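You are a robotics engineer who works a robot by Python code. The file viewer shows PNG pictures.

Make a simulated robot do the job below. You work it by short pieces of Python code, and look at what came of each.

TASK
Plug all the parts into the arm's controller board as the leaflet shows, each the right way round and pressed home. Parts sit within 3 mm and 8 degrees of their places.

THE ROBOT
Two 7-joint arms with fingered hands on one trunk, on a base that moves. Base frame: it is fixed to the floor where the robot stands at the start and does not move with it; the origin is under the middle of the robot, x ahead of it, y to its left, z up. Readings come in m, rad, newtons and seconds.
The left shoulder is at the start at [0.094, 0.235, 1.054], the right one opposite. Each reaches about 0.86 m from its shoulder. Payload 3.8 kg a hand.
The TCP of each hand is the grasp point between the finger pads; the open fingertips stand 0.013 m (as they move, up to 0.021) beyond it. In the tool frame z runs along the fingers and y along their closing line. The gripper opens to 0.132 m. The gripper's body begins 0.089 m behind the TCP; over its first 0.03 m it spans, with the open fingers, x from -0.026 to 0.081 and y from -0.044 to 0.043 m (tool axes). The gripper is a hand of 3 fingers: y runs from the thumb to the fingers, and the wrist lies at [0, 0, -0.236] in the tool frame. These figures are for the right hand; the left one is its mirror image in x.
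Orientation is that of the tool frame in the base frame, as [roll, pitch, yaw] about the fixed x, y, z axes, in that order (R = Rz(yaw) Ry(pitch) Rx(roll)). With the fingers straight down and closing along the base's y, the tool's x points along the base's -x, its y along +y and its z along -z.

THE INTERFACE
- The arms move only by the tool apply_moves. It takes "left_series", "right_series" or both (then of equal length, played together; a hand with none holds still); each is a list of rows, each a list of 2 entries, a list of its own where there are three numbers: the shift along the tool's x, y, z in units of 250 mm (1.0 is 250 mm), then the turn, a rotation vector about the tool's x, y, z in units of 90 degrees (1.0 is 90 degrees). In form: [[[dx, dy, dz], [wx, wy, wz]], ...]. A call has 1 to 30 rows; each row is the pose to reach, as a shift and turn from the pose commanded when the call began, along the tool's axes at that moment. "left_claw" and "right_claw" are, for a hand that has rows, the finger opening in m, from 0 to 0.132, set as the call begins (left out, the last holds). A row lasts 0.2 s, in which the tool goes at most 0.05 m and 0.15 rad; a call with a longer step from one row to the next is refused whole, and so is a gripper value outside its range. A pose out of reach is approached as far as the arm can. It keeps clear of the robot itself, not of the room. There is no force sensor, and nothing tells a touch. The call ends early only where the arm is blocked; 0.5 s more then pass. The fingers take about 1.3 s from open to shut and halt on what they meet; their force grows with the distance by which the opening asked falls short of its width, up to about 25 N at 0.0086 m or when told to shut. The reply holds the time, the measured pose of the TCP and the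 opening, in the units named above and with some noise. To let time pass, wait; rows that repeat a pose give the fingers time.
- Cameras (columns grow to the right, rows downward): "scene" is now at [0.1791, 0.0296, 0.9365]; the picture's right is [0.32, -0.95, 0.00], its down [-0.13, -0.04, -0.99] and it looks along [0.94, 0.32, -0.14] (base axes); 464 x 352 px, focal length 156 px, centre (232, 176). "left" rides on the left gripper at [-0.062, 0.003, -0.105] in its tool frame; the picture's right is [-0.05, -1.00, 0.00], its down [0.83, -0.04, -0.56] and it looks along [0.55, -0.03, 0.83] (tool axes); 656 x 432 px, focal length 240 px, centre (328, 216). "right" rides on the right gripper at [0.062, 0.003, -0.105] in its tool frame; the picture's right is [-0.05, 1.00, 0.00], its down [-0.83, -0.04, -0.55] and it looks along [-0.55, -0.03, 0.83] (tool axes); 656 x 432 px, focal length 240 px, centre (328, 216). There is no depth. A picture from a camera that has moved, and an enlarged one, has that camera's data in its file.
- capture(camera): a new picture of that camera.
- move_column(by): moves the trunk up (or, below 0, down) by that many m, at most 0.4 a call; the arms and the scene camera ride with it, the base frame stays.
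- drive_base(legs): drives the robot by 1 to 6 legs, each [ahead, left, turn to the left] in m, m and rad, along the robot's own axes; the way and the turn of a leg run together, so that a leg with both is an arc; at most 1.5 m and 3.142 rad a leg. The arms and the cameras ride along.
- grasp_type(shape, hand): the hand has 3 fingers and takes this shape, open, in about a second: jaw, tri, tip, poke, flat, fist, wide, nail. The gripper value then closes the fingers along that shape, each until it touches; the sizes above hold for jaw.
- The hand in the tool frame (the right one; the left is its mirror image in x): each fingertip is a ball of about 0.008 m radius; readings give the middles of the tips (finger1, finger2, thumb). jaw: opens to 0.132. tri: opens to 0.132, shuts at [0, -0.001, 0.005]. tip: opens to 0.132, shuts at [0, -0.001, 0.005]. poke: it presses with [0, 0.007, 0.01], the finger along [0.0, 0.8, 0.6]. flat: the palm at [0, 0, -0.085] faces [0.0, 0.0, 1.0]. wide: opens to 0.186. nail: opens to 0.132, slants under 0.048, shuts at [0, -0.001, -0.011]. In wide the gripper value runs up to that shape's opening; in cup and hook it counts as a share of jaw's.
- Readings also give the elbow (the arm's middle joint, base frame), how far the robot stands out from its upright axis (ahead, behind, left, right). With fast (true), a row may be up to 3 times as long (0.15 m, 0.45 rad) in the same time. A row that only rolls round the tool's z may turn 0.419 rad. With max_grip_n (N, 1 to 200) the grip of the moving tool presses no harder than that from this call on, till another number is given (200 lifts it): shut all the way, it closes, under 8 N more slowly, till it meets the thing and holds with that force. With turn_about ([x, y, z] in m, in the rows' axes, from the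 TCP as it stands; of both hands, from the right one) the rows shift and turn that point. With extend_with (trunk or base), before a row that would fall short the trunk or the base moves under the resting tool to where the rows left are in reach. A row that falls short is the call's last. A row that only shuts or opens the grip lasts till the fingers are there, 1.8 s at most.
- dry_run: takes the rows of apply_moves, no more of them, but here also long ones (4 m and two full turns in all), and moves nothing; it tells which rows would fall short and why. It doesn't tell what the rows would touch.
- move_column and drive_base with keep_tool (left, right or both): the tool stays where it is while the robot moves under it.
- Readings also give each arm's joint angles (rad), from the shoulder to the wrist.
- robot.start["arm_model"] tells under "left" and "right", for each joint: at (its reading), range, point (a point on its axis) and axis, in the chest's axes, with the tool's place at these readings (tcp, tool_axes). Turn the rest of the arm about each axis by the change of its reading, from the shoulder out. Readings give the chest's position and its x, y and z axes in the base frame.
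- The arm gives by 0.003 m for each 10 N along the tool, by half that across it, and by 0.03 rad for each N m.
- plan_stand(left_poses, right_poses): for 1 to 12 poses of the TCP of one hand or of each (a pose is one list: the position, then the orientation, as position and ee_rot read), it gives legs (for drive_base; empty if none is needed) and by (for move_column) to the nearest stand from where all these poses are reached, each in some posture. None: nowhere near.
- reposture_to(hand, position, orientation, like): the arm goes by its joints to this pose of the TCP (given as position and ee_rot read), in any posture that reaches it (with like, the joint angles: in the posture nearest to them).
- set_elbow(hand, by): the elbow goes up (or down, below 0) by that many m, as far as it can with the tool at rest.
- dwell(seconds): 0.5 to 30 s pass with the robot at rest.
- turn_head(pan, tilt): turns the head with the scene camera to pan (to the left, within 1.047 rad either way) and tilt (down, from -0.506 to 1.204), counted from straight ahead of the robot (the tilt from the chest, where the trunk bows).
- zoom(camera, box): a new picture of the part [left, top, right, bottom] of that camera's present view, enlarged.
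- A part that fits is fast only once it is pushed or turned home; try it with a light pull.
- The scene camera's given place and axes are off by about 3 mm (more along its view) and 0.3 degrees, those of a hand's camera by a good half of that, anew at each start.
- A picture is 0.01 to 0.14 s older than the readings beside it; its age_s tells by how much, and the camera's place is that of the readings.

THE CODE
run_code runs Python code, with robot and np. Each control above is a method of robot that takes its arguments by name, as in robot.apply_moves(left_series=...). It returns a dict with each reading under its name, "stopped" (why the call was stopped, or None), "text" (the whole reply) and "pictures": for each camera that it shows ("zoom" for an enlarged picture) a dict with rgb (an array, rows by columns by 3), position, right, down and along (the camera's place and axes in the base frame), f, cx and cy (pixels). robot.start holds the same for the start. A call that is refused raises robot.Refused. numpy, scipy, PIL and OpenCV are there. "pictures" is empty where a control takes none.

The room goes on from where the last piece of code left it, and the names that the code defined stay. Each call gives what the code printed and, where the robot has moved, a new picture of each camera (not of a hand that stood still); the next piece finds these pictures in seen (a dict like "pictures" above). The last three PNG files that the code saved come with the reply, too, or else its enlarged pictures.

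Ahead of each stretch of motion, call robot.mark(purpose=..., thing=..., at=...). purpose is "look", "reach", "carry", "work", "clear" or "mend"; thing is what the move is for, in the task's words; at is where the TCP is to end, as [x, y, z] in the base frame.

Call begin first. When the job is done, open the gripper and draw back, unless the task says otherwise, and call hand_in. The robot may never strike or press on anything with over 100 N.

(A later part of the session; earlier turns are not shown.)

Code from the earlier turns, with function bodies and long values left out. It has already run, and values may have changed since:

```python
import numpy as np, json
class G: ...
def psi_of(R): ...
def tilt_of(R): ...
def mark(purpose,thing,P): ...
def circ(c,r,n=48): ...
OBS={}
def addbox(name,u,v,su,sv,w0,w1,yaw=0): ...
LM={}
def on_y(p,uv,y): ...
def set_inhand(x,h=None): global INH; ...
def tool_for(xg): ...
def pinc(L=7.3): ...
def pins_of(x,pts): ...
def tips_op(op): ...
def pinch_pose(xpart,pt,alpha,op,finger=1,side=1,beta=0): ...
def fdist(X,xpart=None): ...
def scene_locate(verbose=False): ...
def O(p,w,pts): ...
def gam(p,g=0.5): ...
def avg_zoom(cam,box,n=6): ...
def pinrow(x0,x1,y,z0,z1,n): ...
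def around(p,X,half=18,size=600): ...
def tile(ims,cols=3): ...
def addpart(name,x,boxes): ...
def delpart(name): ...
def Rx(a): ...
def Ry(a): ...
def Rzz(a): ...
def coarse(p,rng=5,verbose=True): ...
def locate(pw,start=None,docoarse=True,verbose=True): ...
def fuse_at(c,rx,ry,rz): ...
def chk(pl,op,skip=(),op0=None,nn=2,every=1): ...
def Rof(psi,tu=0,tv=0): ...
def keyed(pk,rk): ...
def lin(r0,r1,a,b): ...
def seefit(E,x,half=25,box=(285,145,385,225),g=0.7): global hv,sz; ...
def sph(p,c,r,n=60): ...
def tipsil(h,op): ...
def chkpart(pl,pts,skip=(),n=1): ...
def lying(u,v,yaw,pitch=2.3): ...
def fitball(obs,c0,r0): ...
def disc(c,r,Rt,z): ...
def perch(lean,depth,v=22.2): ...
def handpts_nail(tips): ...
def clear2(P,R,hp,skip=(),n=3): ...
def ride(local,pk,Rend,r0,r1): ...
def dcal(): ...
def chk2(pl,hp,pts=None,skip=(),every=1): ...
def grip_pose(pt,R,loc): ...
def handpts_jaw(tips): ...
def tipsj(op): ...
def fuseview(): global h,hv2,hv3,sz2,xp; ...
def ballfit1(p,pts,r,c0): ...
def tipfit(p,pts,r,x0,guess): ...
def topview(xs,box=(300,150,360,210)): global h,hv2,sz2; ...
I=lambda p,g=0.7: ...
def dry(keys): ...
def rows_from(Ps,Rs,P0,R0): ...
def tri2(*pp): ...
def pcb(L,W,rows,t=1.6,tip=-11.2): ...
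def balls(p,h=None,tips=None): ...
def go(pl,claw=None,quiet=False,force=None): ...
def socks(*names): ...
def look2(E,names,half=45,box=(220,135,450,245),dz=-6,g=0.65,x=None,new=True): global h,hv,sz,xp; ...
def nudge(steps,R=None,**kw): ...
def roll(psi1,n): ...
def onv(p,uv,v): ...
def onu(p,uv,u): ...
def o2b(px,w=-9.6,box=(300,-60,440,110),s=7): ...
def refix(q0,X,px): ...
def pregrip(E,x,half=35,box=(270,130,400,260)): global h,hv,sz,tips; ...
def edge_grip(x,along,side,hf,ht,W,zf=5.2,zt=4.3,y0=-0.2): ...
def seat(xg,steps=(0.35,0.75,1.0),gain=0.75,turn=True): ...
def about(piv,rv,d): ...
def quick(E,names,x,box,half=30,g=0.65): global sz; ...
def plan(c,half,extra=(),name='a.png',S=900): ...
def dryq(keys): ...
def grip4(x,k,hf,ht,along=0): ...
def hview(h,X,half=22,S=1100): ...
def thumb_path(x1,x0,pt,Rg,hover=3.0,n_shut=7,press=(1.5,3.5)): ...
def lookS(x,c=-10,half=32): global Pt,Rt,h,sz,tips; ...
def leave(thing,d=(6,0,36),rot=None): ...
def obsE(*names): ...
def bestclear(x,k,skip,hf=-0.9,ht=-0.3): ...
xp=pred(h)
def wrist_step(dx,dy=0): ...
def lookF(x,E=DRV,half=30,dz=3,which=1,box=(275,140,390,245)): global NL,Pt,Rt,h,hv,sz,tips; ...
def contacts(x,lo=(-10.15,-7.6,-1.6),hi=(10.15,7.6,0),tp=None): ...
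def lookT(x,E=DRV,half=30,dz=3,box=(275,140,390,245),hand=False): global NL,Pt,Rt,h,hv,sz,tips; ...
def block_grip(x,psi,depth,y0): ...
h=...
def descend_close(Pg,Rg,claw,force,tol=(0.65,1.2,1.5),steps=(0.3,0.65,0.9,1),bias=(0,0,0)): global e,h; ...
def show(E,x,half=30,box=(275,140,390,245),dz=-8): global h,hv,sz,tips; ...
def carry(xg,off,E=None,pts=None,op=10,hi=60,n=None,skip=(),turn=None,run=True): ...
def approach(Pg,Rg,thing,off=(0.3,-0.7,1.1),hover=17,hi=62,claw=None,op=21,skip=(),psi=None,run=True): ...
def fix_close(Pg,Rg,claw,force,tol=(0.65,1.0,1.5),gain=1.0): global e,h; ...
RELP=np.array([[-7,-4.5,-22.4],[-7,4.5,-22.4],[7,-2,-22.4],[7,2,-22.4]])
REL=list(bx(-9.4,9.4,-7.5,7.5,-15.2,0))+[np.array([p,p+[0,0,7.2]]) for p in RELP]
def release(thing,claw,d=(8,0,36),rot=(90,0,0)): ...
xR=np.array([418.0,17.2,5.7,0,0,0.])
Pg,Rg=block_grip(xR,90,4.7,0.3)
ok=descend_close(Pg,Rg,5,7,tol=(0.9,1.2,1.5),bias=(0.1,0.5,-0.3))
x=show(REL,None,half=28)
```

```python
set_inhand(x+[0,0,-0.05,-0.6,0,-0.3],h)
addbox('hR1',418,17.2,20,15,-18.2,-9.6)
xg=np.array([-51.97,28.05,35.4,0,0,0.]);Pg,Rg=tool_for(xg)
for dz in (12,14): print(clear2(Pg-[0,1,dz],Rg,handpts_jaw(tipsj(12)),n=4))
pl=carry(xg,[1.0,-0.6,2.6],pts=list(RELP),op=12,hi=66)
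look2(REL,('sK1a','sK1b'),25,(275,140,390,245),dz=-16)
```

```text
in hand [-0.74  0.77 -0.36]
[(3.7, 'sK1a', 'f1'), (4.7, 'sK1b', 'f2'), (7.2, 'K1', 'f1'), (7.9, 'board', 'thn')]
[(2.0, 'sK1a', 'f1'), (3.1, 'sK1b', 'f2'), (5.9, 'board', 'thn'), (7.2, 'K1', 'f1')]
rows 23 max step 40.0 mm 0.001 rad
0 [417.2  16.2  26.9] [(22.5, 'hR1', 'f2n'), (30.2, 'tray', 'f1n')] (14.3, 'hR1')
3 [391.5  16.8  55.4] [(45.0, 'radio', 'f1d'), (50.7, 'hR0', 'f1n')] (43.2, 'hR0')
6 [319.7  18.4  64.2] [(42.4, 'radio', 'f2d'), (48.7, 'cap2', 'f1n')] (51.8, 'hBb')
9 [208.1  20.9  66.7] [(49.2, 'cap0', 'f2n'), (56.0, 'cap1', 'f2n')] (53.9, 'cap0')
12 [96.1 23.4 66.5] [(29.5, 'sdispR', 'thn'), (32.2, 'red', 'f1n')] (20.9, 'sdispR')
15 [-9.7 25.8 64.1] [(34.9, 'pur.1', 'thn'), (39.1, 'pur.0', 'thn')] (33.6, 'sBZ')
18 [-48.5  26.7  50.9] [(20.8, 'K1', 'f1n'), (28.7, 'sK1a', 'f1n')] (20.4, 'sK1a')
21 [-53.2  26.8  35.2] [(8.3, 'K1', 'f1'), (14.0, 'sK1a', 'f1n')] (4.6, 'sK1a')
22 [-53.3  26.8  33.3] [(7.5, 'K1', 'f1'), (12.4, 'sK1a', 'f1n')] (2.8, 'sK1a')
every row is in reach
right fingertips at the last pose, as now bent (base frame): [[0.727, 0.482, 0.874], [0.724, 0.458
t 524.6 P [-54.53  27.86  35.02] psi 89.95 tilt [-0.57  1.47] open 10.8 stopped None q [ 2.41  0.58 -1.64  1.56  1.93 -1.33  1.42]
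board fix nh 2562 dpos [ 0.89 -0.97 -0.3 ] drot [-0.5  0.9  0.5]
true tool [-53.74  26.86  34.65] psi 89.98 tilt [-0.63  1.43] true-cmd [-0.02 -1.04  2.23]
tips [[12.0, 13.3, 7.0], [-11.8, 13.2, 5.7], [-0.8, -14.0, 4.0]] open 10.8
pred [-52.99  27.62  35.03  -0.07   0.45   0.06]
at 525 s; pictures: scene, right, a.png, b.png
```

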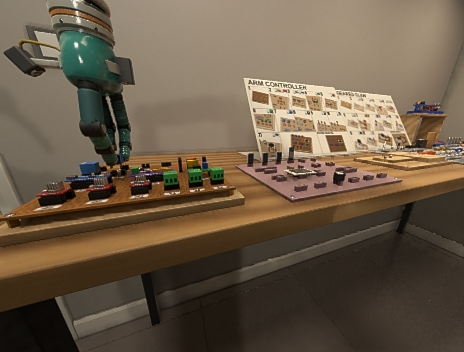

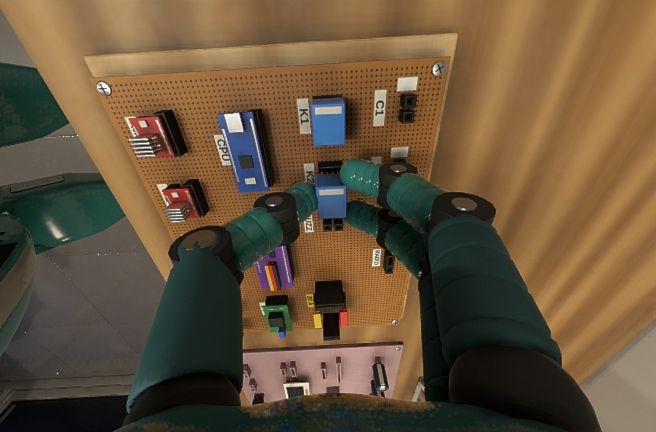

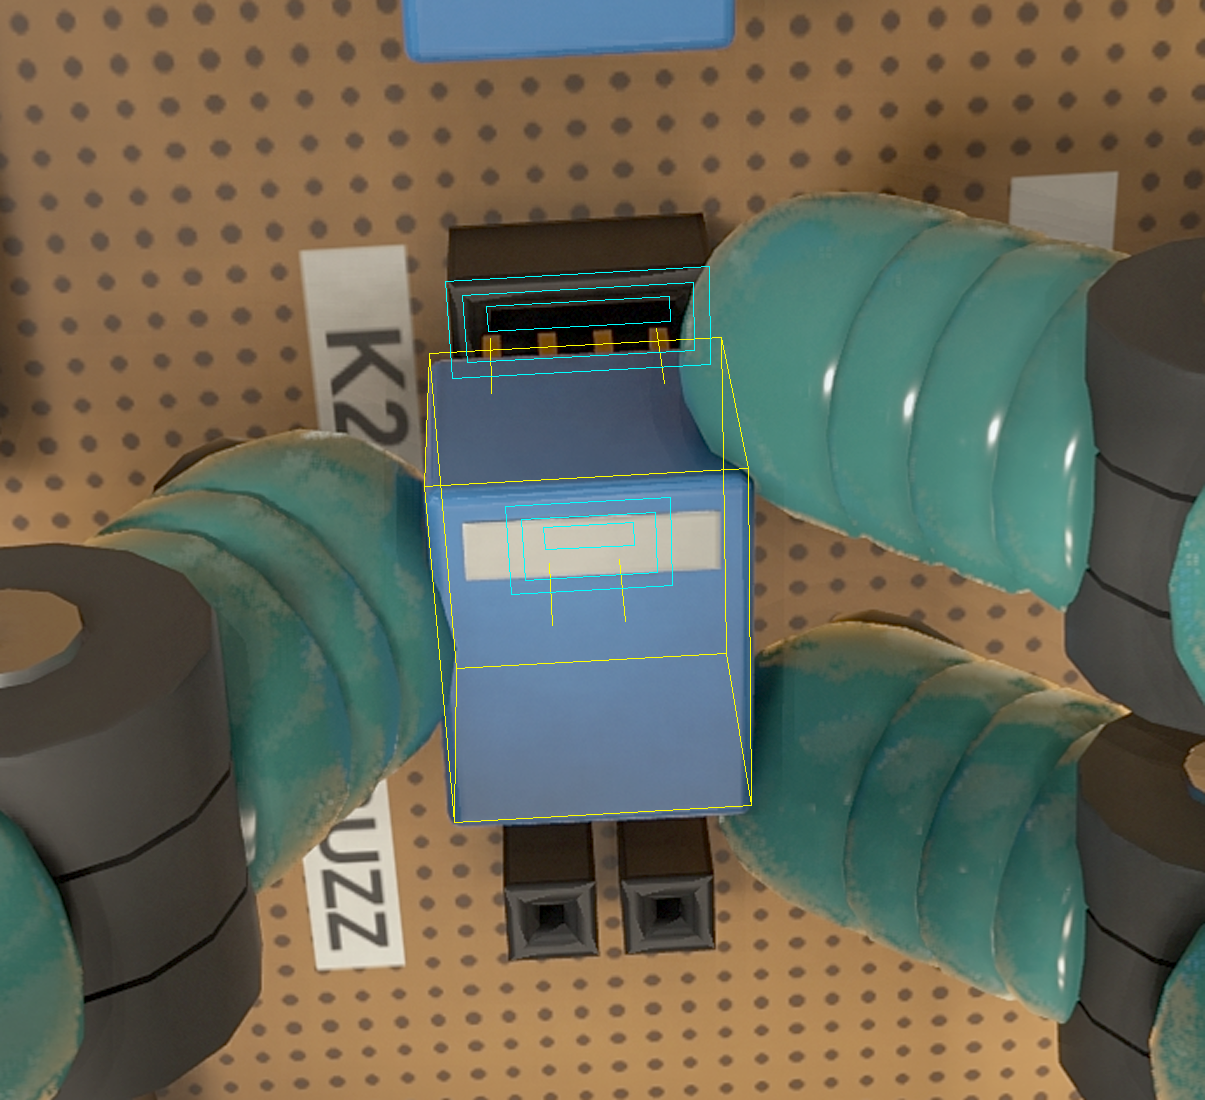

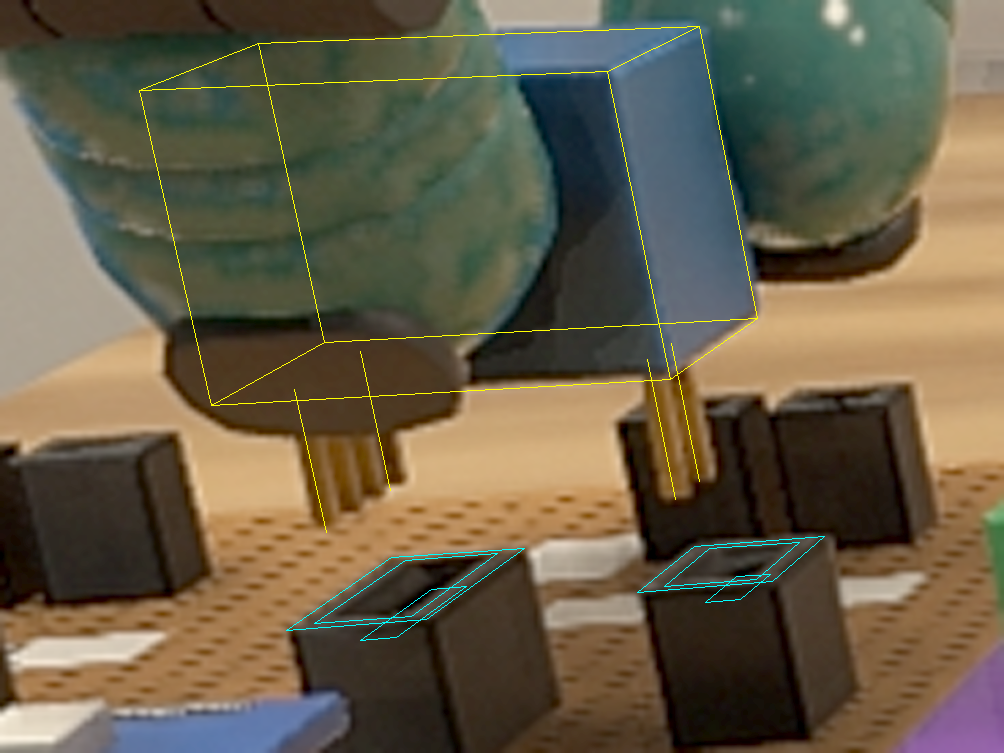

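```python
set_inhand(xp+[0.1,0.05,0.1,0,0.3,-0.3],h)
nudge([(0.95,0.3,-1.2),(0.95,0.3,-3.4),(0.95,0.3,-5.0)])
look2(REL,('sK1a','sK1b'),25,(275,140,390,245),dz=-15)
```

```text
in hand [-0.84  0.82 -0.46]
t 525.5 P [-52.23  29.27  31.02] psi 90.01 tilt [-0.69  1.58] open 10.8 stopped None q [ 2.4   0.59 -1.65  1.57  1.92 -1.32  1.42]
board fix nh 2524 dpos [-0.2  -1.16 -0.92] drot [-1.5  0.4 -0.4]
true tool [-52.48  27.93  30.07] psi 89.98 tilt [-0.71  1.49] true-cmd [ 0.29 -0.27  2.65]
tips [[12.0, 13.3, 7.0], [-11.8, 13.2, 5.7], [-0.8, -14.0, 4.0]] open 10.8
pred [-51.63  28.73  30.54  -0.02   0.83  -0.24]
at 526 s; pictures: scene, right, a.png, b.png
```

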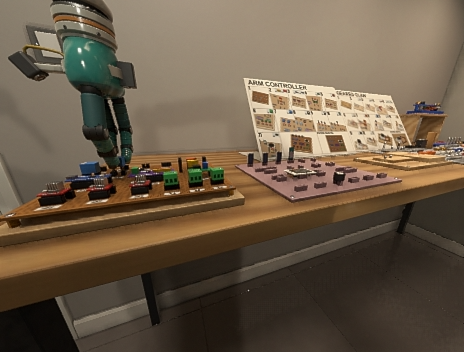

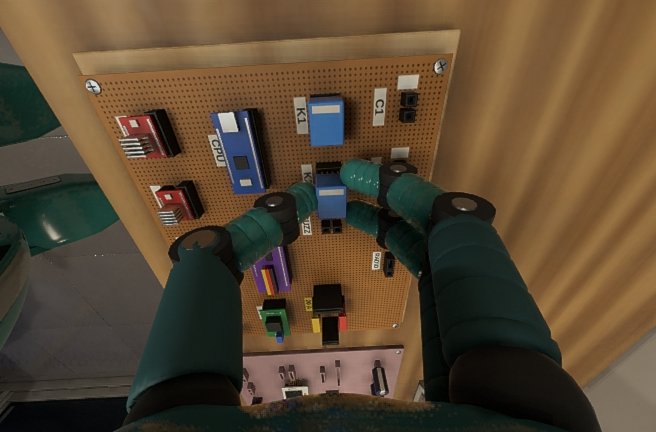

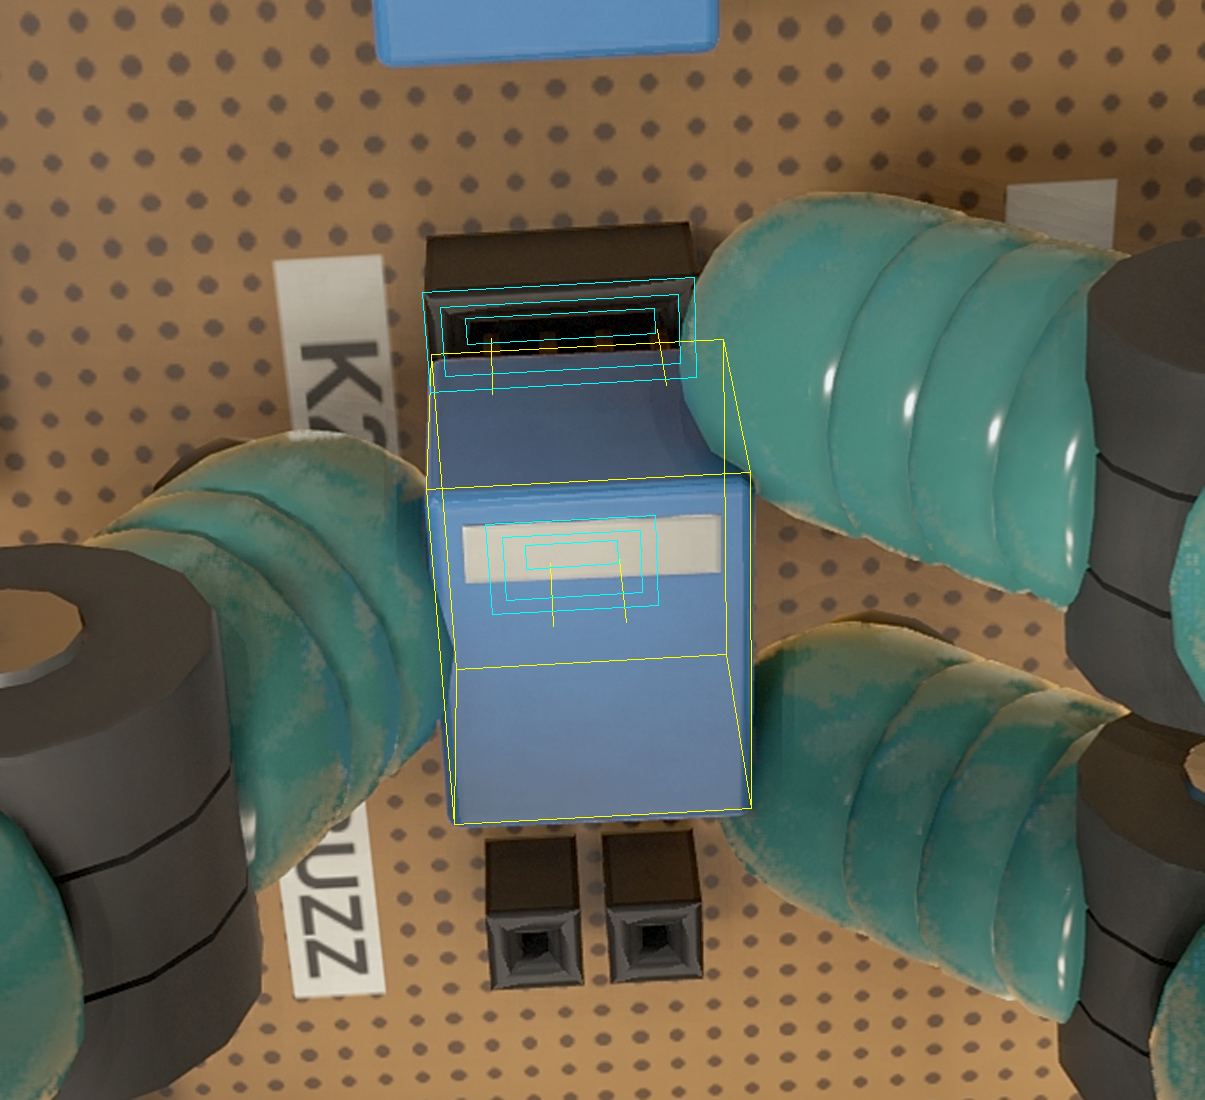

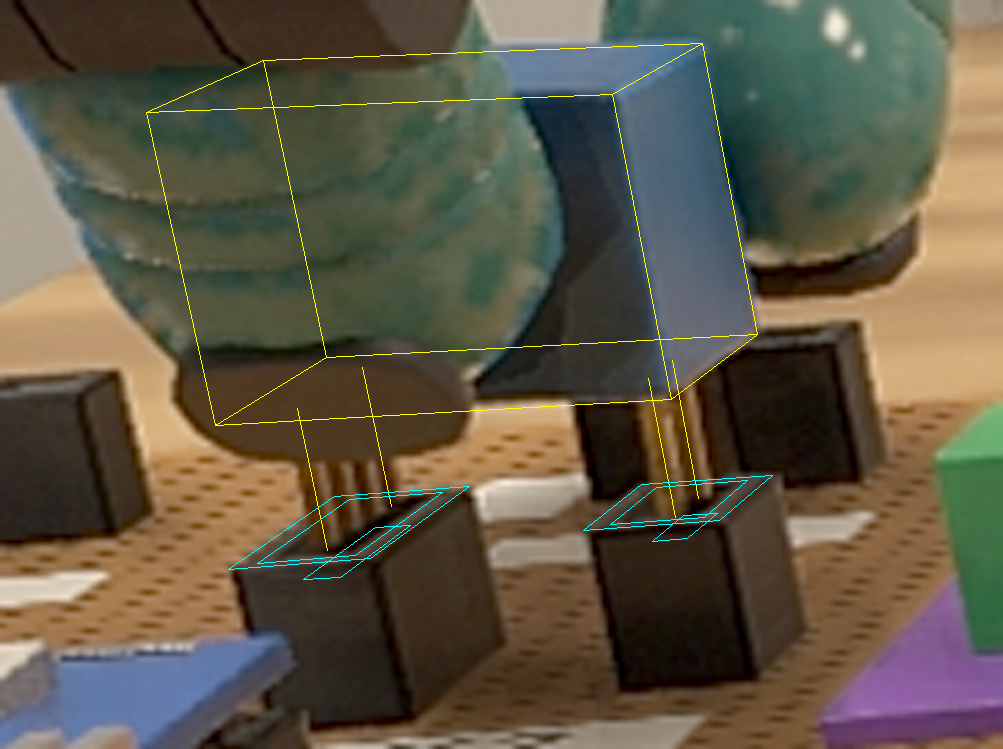

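```python
mark('work','blue relay',G.cmd[0]+[0,0,-6])
nudge([(0,-0.7,0),(0,-1.1,-0.5),(0.1,-1.5,-1.3),(0.2,-1.9,-2.8),(0.3,-2.2,-4.6),(0.4,-2.5,-6.6),(0.5,-2.8,-8.5)],claw=0,force=20)
look2(REL,('sK1a','sK1b'),25,(275,140,390,245),dz=-12,x=[-51.97,28.05,28,0,0,0])
```

```text
t 527.2 P [-54.42  28.99  27.52] psi 90.00 tilt [-0.92  1.87] open 10.9 stopped None q [ 2.41  0.58 -1.66  1.58  1.92 -1.3   1.43]
board fix nh 2489 dpos [ 1.15 -2.21 -0.51] drot [-0.9 -1.2 -0.1]
true tool [-53.14  26.69  27.08] psi 89.99 tilt [-0.85  1.82] true-cmd [-0.87  1.29  8.16]
tips [[12.4, 12.2, 5.1], [-12.2, 12.8, 4.6], [0.1, -12.1, 3.7]] open 10.9
pred [-51.97  28.05  28.     0.     0.     0.  ]
at 527 s; pictures: scene, right, a.png, b.png
```

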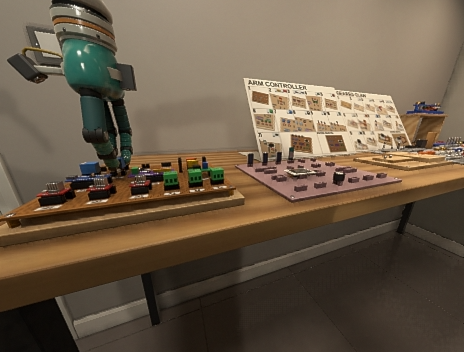

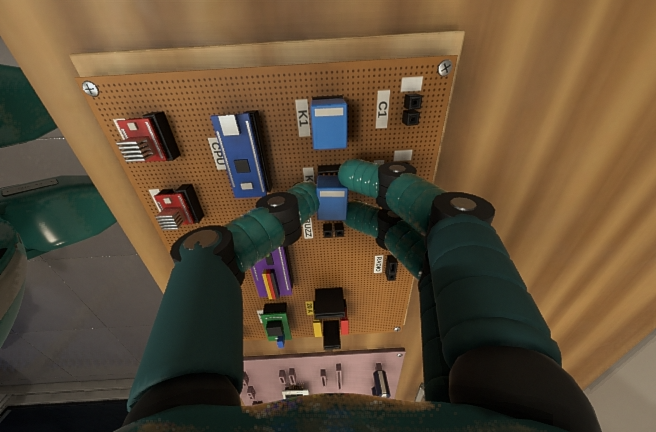

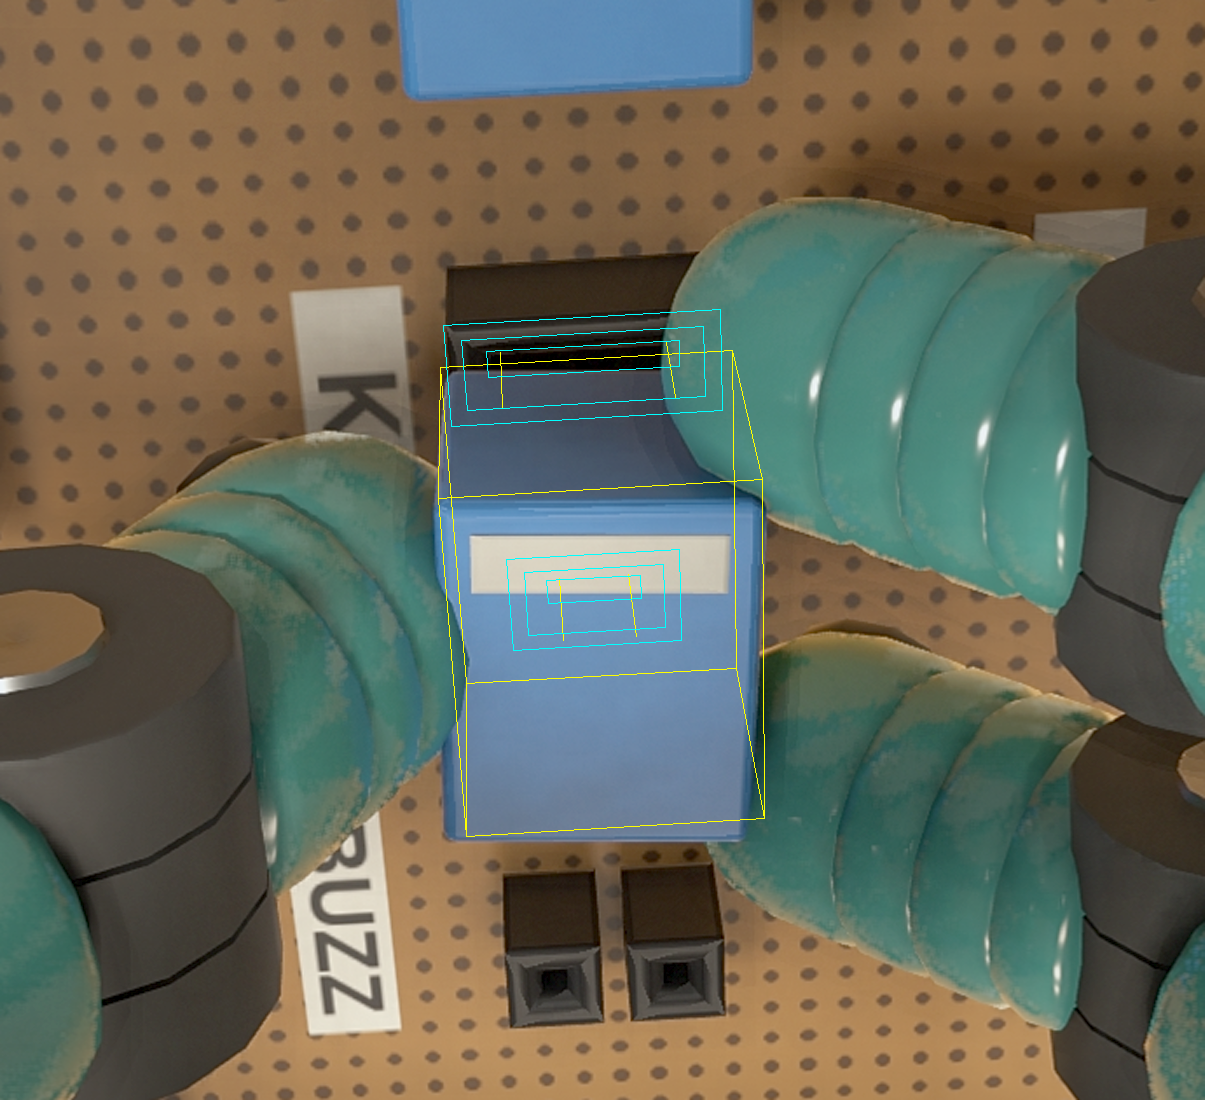

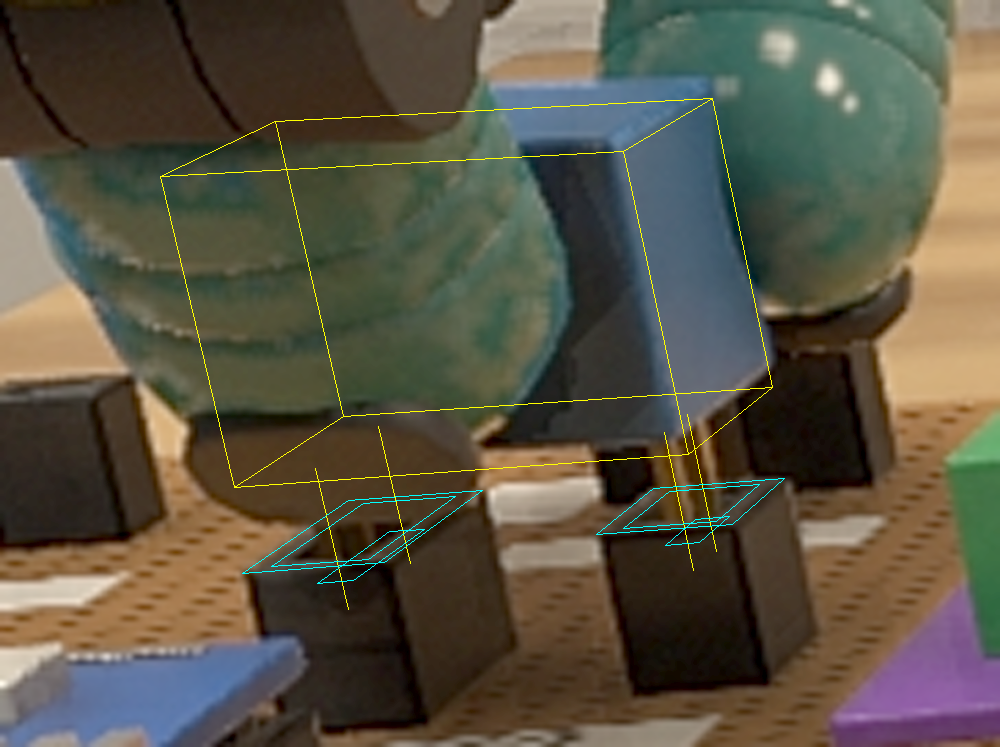

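```python
R0=G.cmd[1];Rn=Rof(psi_of(R0)+2.5,*tilt_of(R0))
nudge([(0.1,0.1,-0.3),(0.2,0.1,-1.4),(0.3,0.1,-3),(0.4,0,-4.8),(0.5,0,-6.5),(0.6,0,-7.8)],R=Rn,claw=0,force=23)
look2(REL,('sK1a','sK1b'),25,(275,140,390,245),dz=-10,x=[-51.97,28.05,23.7,0,0,0])
```

```text
t 528.5 P [-53.46  28.14  21.12] psi 92.19 tilt [-0.53  1.91] open 11.5 stopped None q [ 2.4   0.58 -1.66  1.58  1.9  -1.3   1.39]
board fix nh 2442 dpos [ 0.24 -1.76  0.12] drot [-1.4  0.5  1.8]
true tool [-53.28  26.35  21.21] psi 92.29 tilt [-0.56  1.83] true-cmd [-1.62  0.95 10.09]
tips [[12.4, 12.2, 5.1], [-12.2, 12.8, 4.6], [-0.1, -12.4, 2.4]] open 11.5
pred [-51.97  28.05  23.7    0.     0.     0.  ]
at 529 s; pictures: scene, right, a.png, b.png
```

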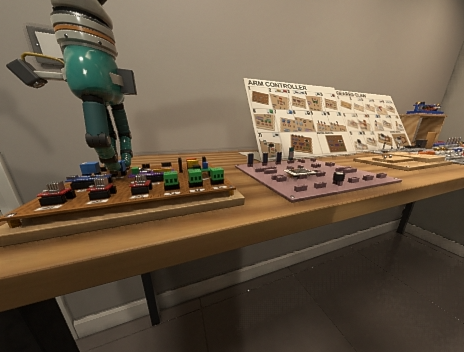

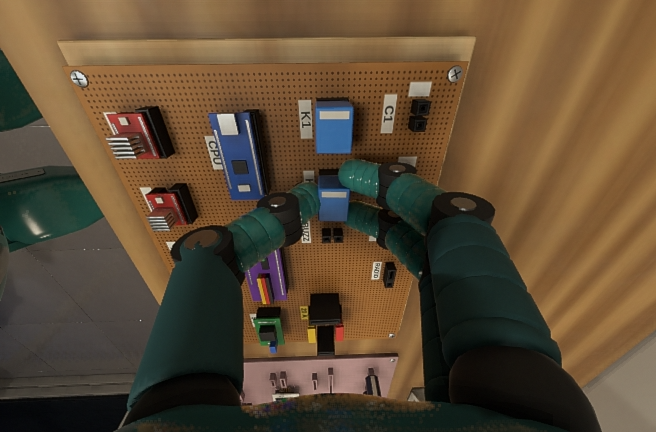

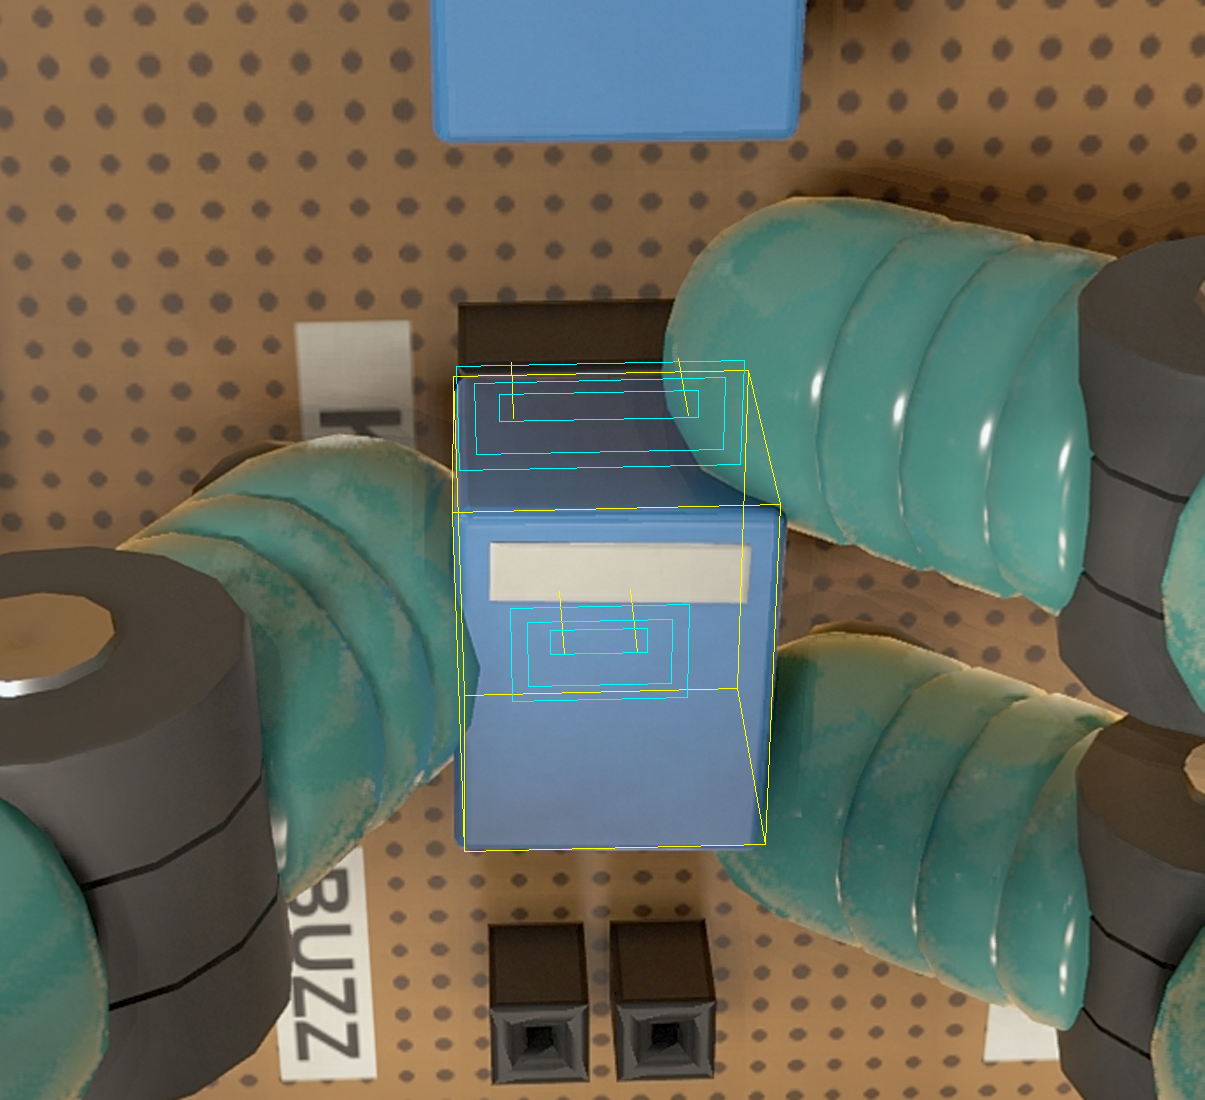

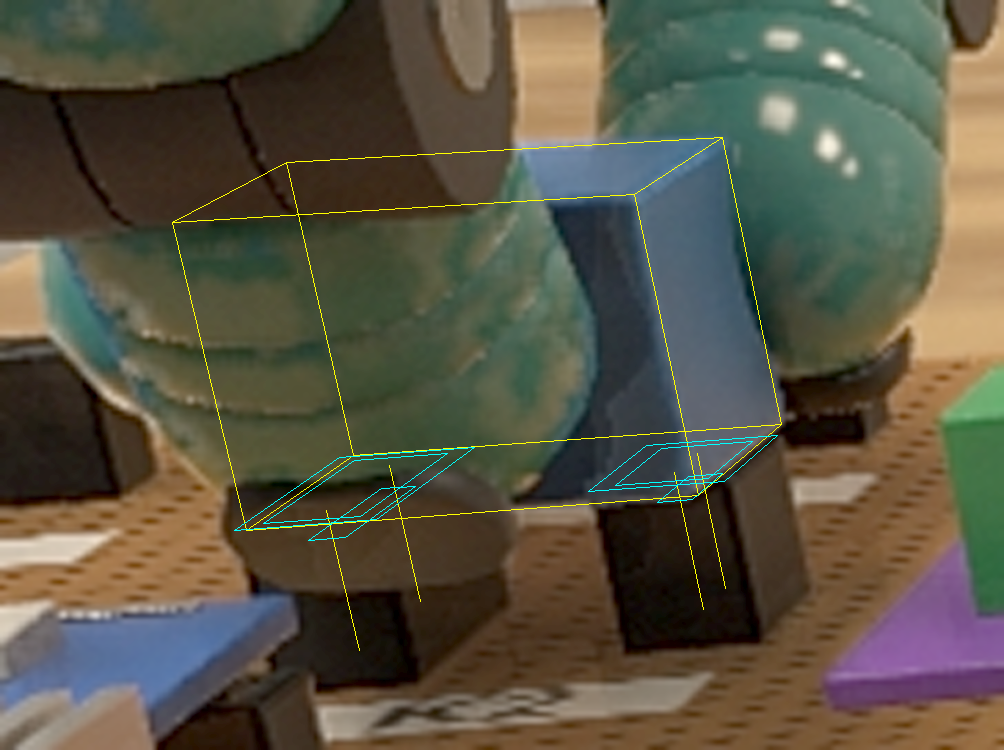

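```python
nudge([(-0.4,0.5,3.3),(-1.1,1.2,7),(-1.7,1.7,9.8)])
look2(REL,('sK1a','sK1b'),25,(275,140,390,245),dz=-10,x=[-51.97,28.05,23.7,0,0,0])
```

```text
t 529.3 P [-53.28  27.67  22.32] psi 92.31 tilt [-0.24  1.57] open 11.2 stopped None q [ 2.4   0.58 -1.66  1.57  1.91 -1.31  1.39]
board fix nh 2445 dpos [ 0.1  -0.88 -0.02] drot [-2.1  1.   0.4]
true tool [-53.28  26.59  22.22] psi 92.33 tilt [-0.29  1.45] true-cmd [ 0.08 -0.51  1.31]
tips [[12.4, 12.2, 5.1], [-12.2, 12.8, 4.6], [-0.4, -13.2, 3.0]] open 11.2
pred [-51.97  28.05  23.7    0.     0.     0.  ]
at 529 s; pictures: scene, a.png, b.png
```

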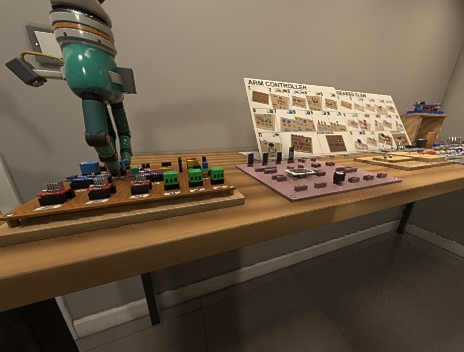

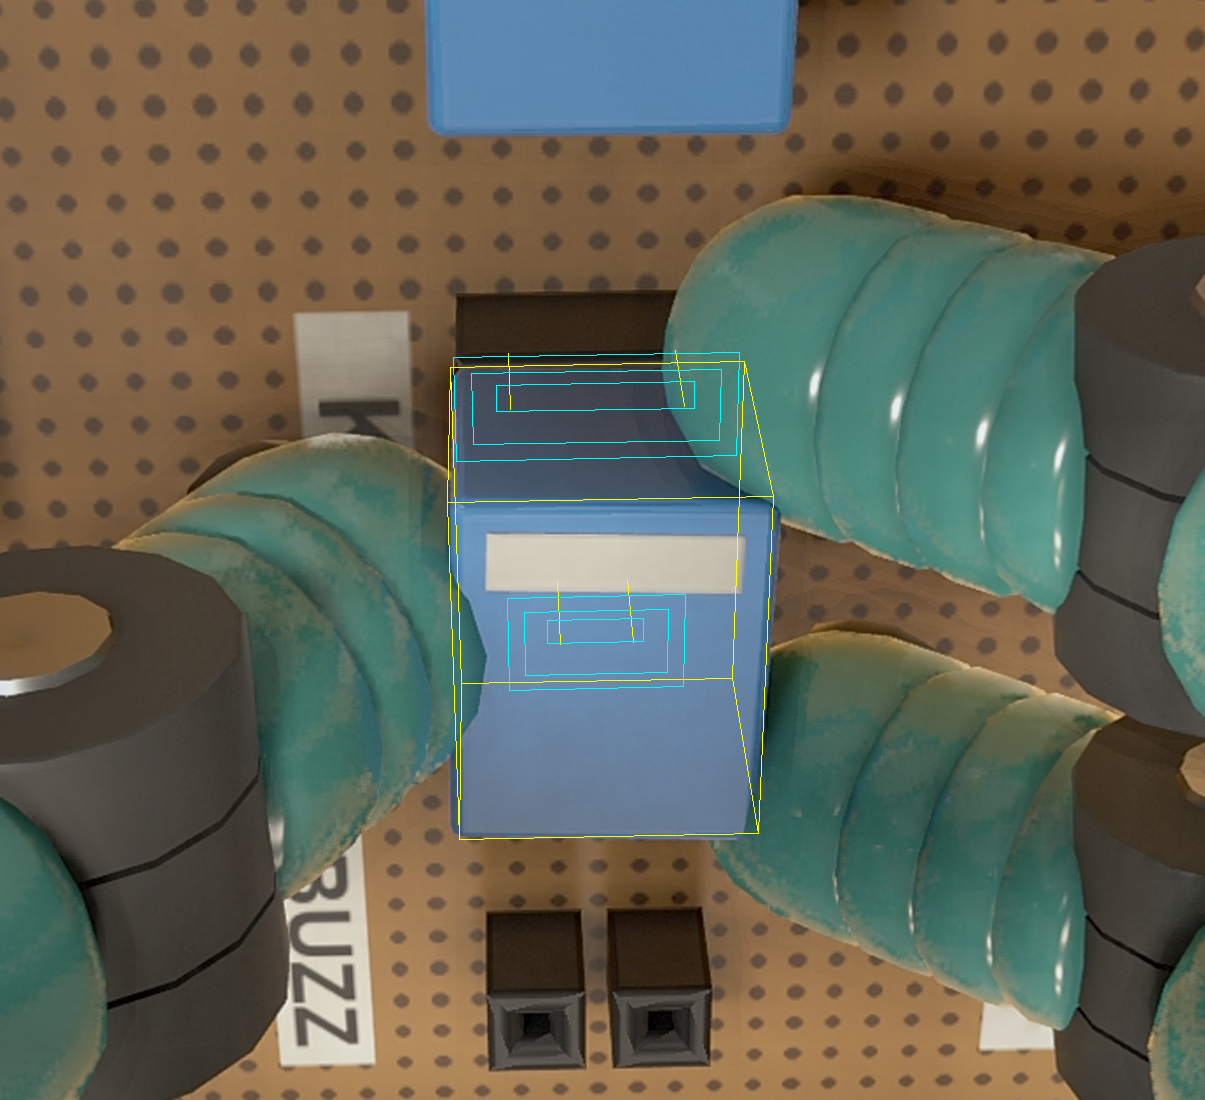

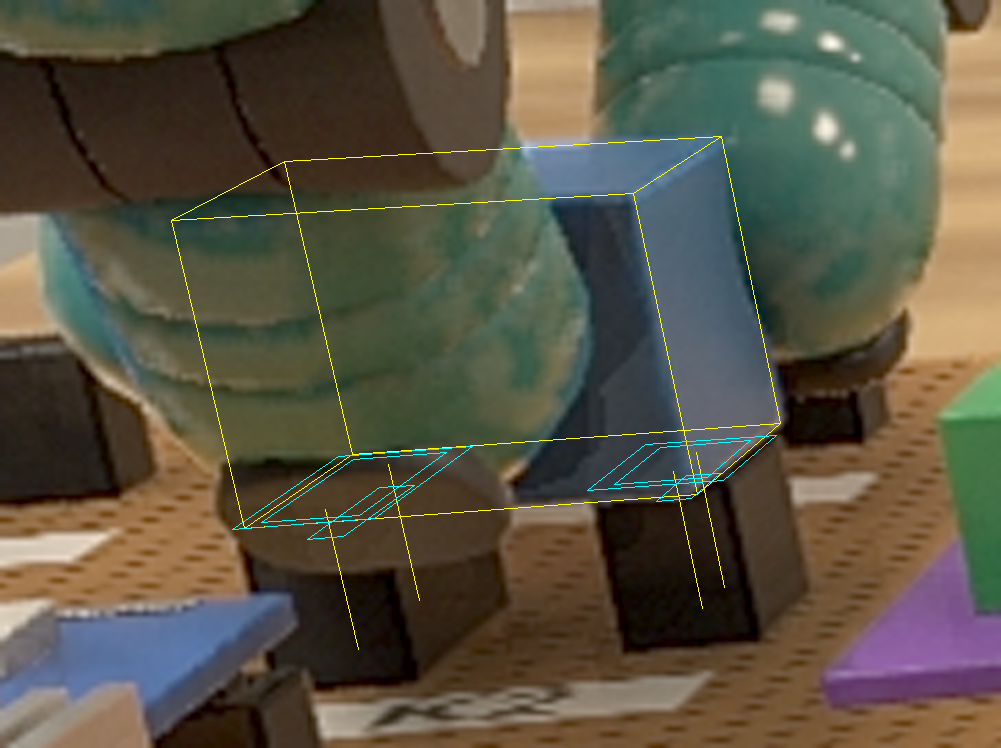

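```python
release('blue relay',23,d=(8,-3,38))
addbox('K2',-52,28,19,15,8.5,23.9)
look2(REL,('sK1a','sK1b','sBZ'),32,(275,100,390,205),dz=-10,x=[-51.97,28.05,23.7,0,0,0])
print(OBS['buzz'],OBS['cap0'],OBS['radio'])
```

```text
rows 5 max step 16.6 mm 0.025 rad
t 531.6 P [-45.3   24.39  61.22] psi 89.97 tilt [-0.29 -0.32] open 24.2 stopped None q [ 2.45  0.61 -1.63  1.55  2.   -1.38  1.38]
board fix nh 2897 dpos [ 0.41 -0.97  0.51] drot [-0.9  1.2  1.7]
true tool [-45.01  23.43  61.66] psi 90.07 tilt [-0.36 -0.37] true-cmd [ 0.36 -0.66  2.74]
tips [[12.1, 18.6, 5.0], [-12.3, 19.1, 5.7], [0.0, -20.1, 3.6]] open 24.2
pred [-51.97  28.05  23.7    0.     0.     0.  ]
(array([300. , -92.8,  -7.7]), array([ 8.5,  8.5, 10.4]), 0) (array([214.55,  77.3 ,  -1.25]), array([ 6.5 ,  6.5 , 16.85]), 0) (array([340.6 ,  76.3 ,   4.45]), array([ 8.25,  2.5 , 22.55]), 0)
at 532 s; pictures: scene, right, a.png, b.png
```

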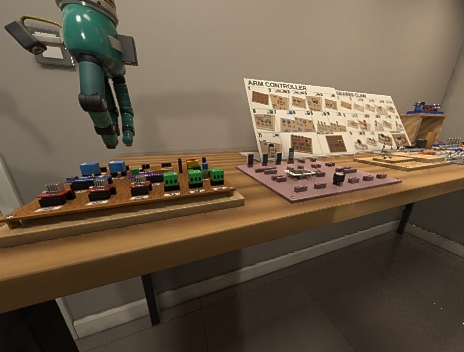

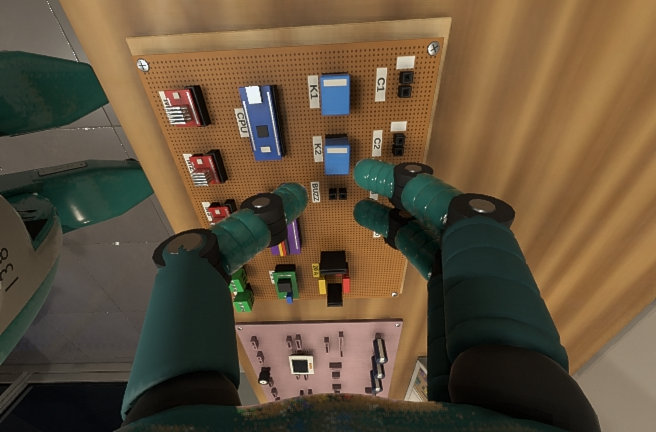

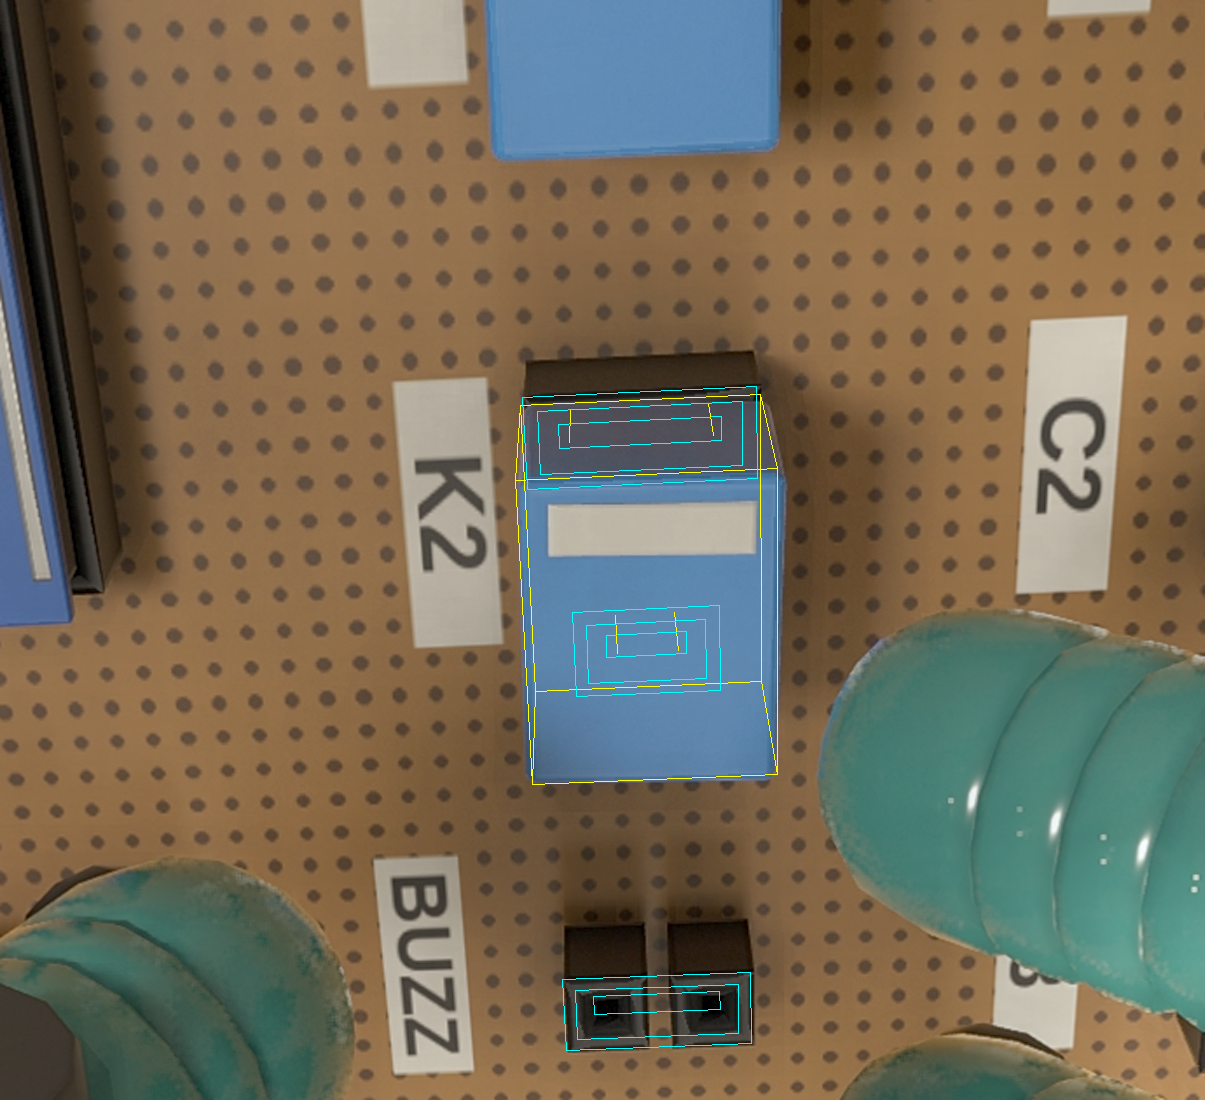

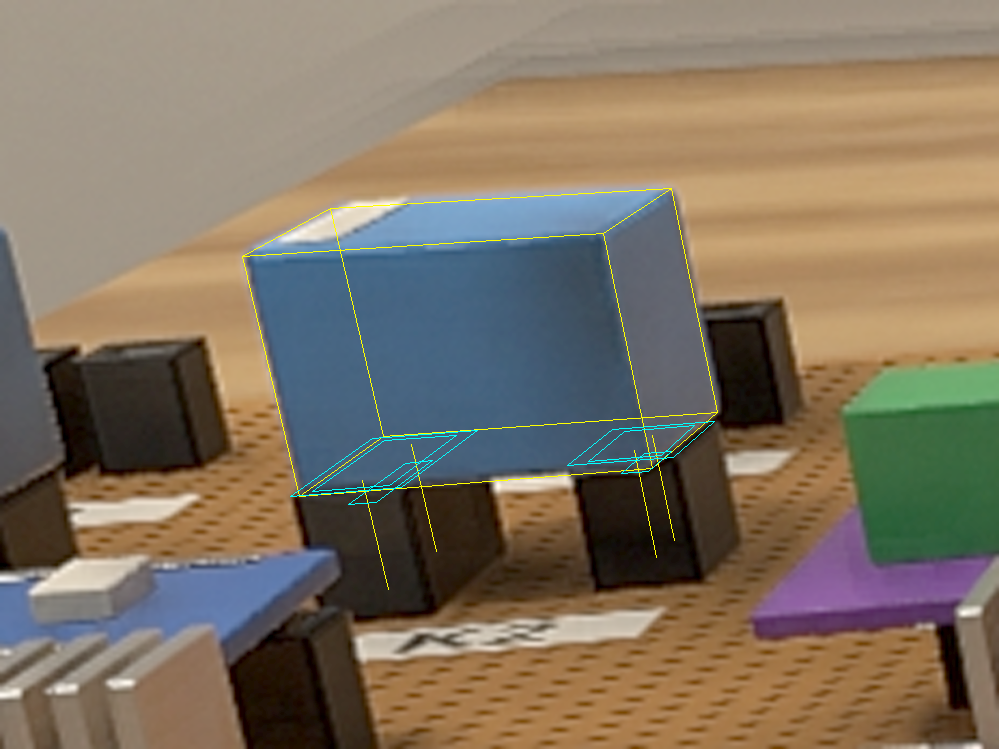

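```python
def cyl(r,H,pins,PL=7.2,n=8,extra=()):
    E=[circ([0,0,0],r),circ([0,0,-H],r)]+[np.array([p,np.array(p)+[0,0,-PL]]) for p in [[a,b,-H] for a,b in pins]]+[circ([0,0,0],e) for e in extra]
    return E
BUZ=cyl(8.5,12.1,[(0,-3.8),(0,3.8)],extra=(1.2,6.0));BUZP=np.array([[0,-3.8,-19.3],[0,3.8,-19.3]])
xB=np.array([300,-92.75,2.55,0,0,0.]);Pg,Rg=block_grip(xB,90,4.0,2.7)
print(clear2(Pg,Rg,handpts_jaw(tipsj(23)),skip=('buzz',),n=4))
pl=approach(Pg,Rg,'buzzer',off=(0.3,-1.2,0.6),hover=14,op=23,hi=64)
pregrip(BUZ,xB,half=28,box=(275,125,390,230))
```

```text
[(6.7, 'tray', 'f1n'), (12.9, 'disp.0', 'f1d'), (13.1, 'disp.1', 'f1d'), (16.6, 'hD2b', 'f2d')]
rows 13 max step 45.8 mm 0.000 rad
0 [-31.8  18.9  66.7] [(28.4, 'K2', 'f1n'), (33.5, 'pur.1', 'thn')] 
3 [ 76.3 -18.2  66.7] [(31.1, 'sdispR', 'f2n'), (32.1, 'yellow', 'f1n')] 
6 [199.7 -60.5  64.7] [(59.6, 'hD0b', 'f2n'), (59.9, 'hD0a', 'f2n')] 
9 [286.2 -90.2  43.7] [(29.8, 'buzz', 'th'), (41.0, 'disp.0', 'f2n')] 
12 [300.1 -94.9  19.4] [(7.2, 'buzz', 'f1'), (22.8, 'tray', 'f1n')] 
every row is in reach
right fingertips at the last pose, as now bent (base frame): [[0.552, 0.154, 0.857], [0.547, 0.13,
t 534.5 P [299.66 -94.96  17.12] psi 90.03 tilt [-0.34 -0.38] open 24.2 stopped None q [ 2.37  1.82 -1.8   2.44  1.78 -1.38  1.05]
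tray fix 6 adj [ 1.23 -0.92 -0.16  0.49  1.92  1.74] res {'hNa': 1.34, 'hNb': 0.38} rms 0.39
true tool [300.69 -95.72  16.84] psi 90.13 tilt [-0.45 -0.35] true-cmd [ 0.99 -1.47  0.19]
open 24.2 [[12.1, 18.6, 5.0], [-12.3, 19.1, 5.7], [0.0, -20.1, 3.6]] 
tips in part frame [[-11.49, 15.58, 9.27], [12.91, 16.12, 8.38], [0.71, -23.09, 10.81]]
at 535 s; pictures: scene, right, a.png, b.png
```

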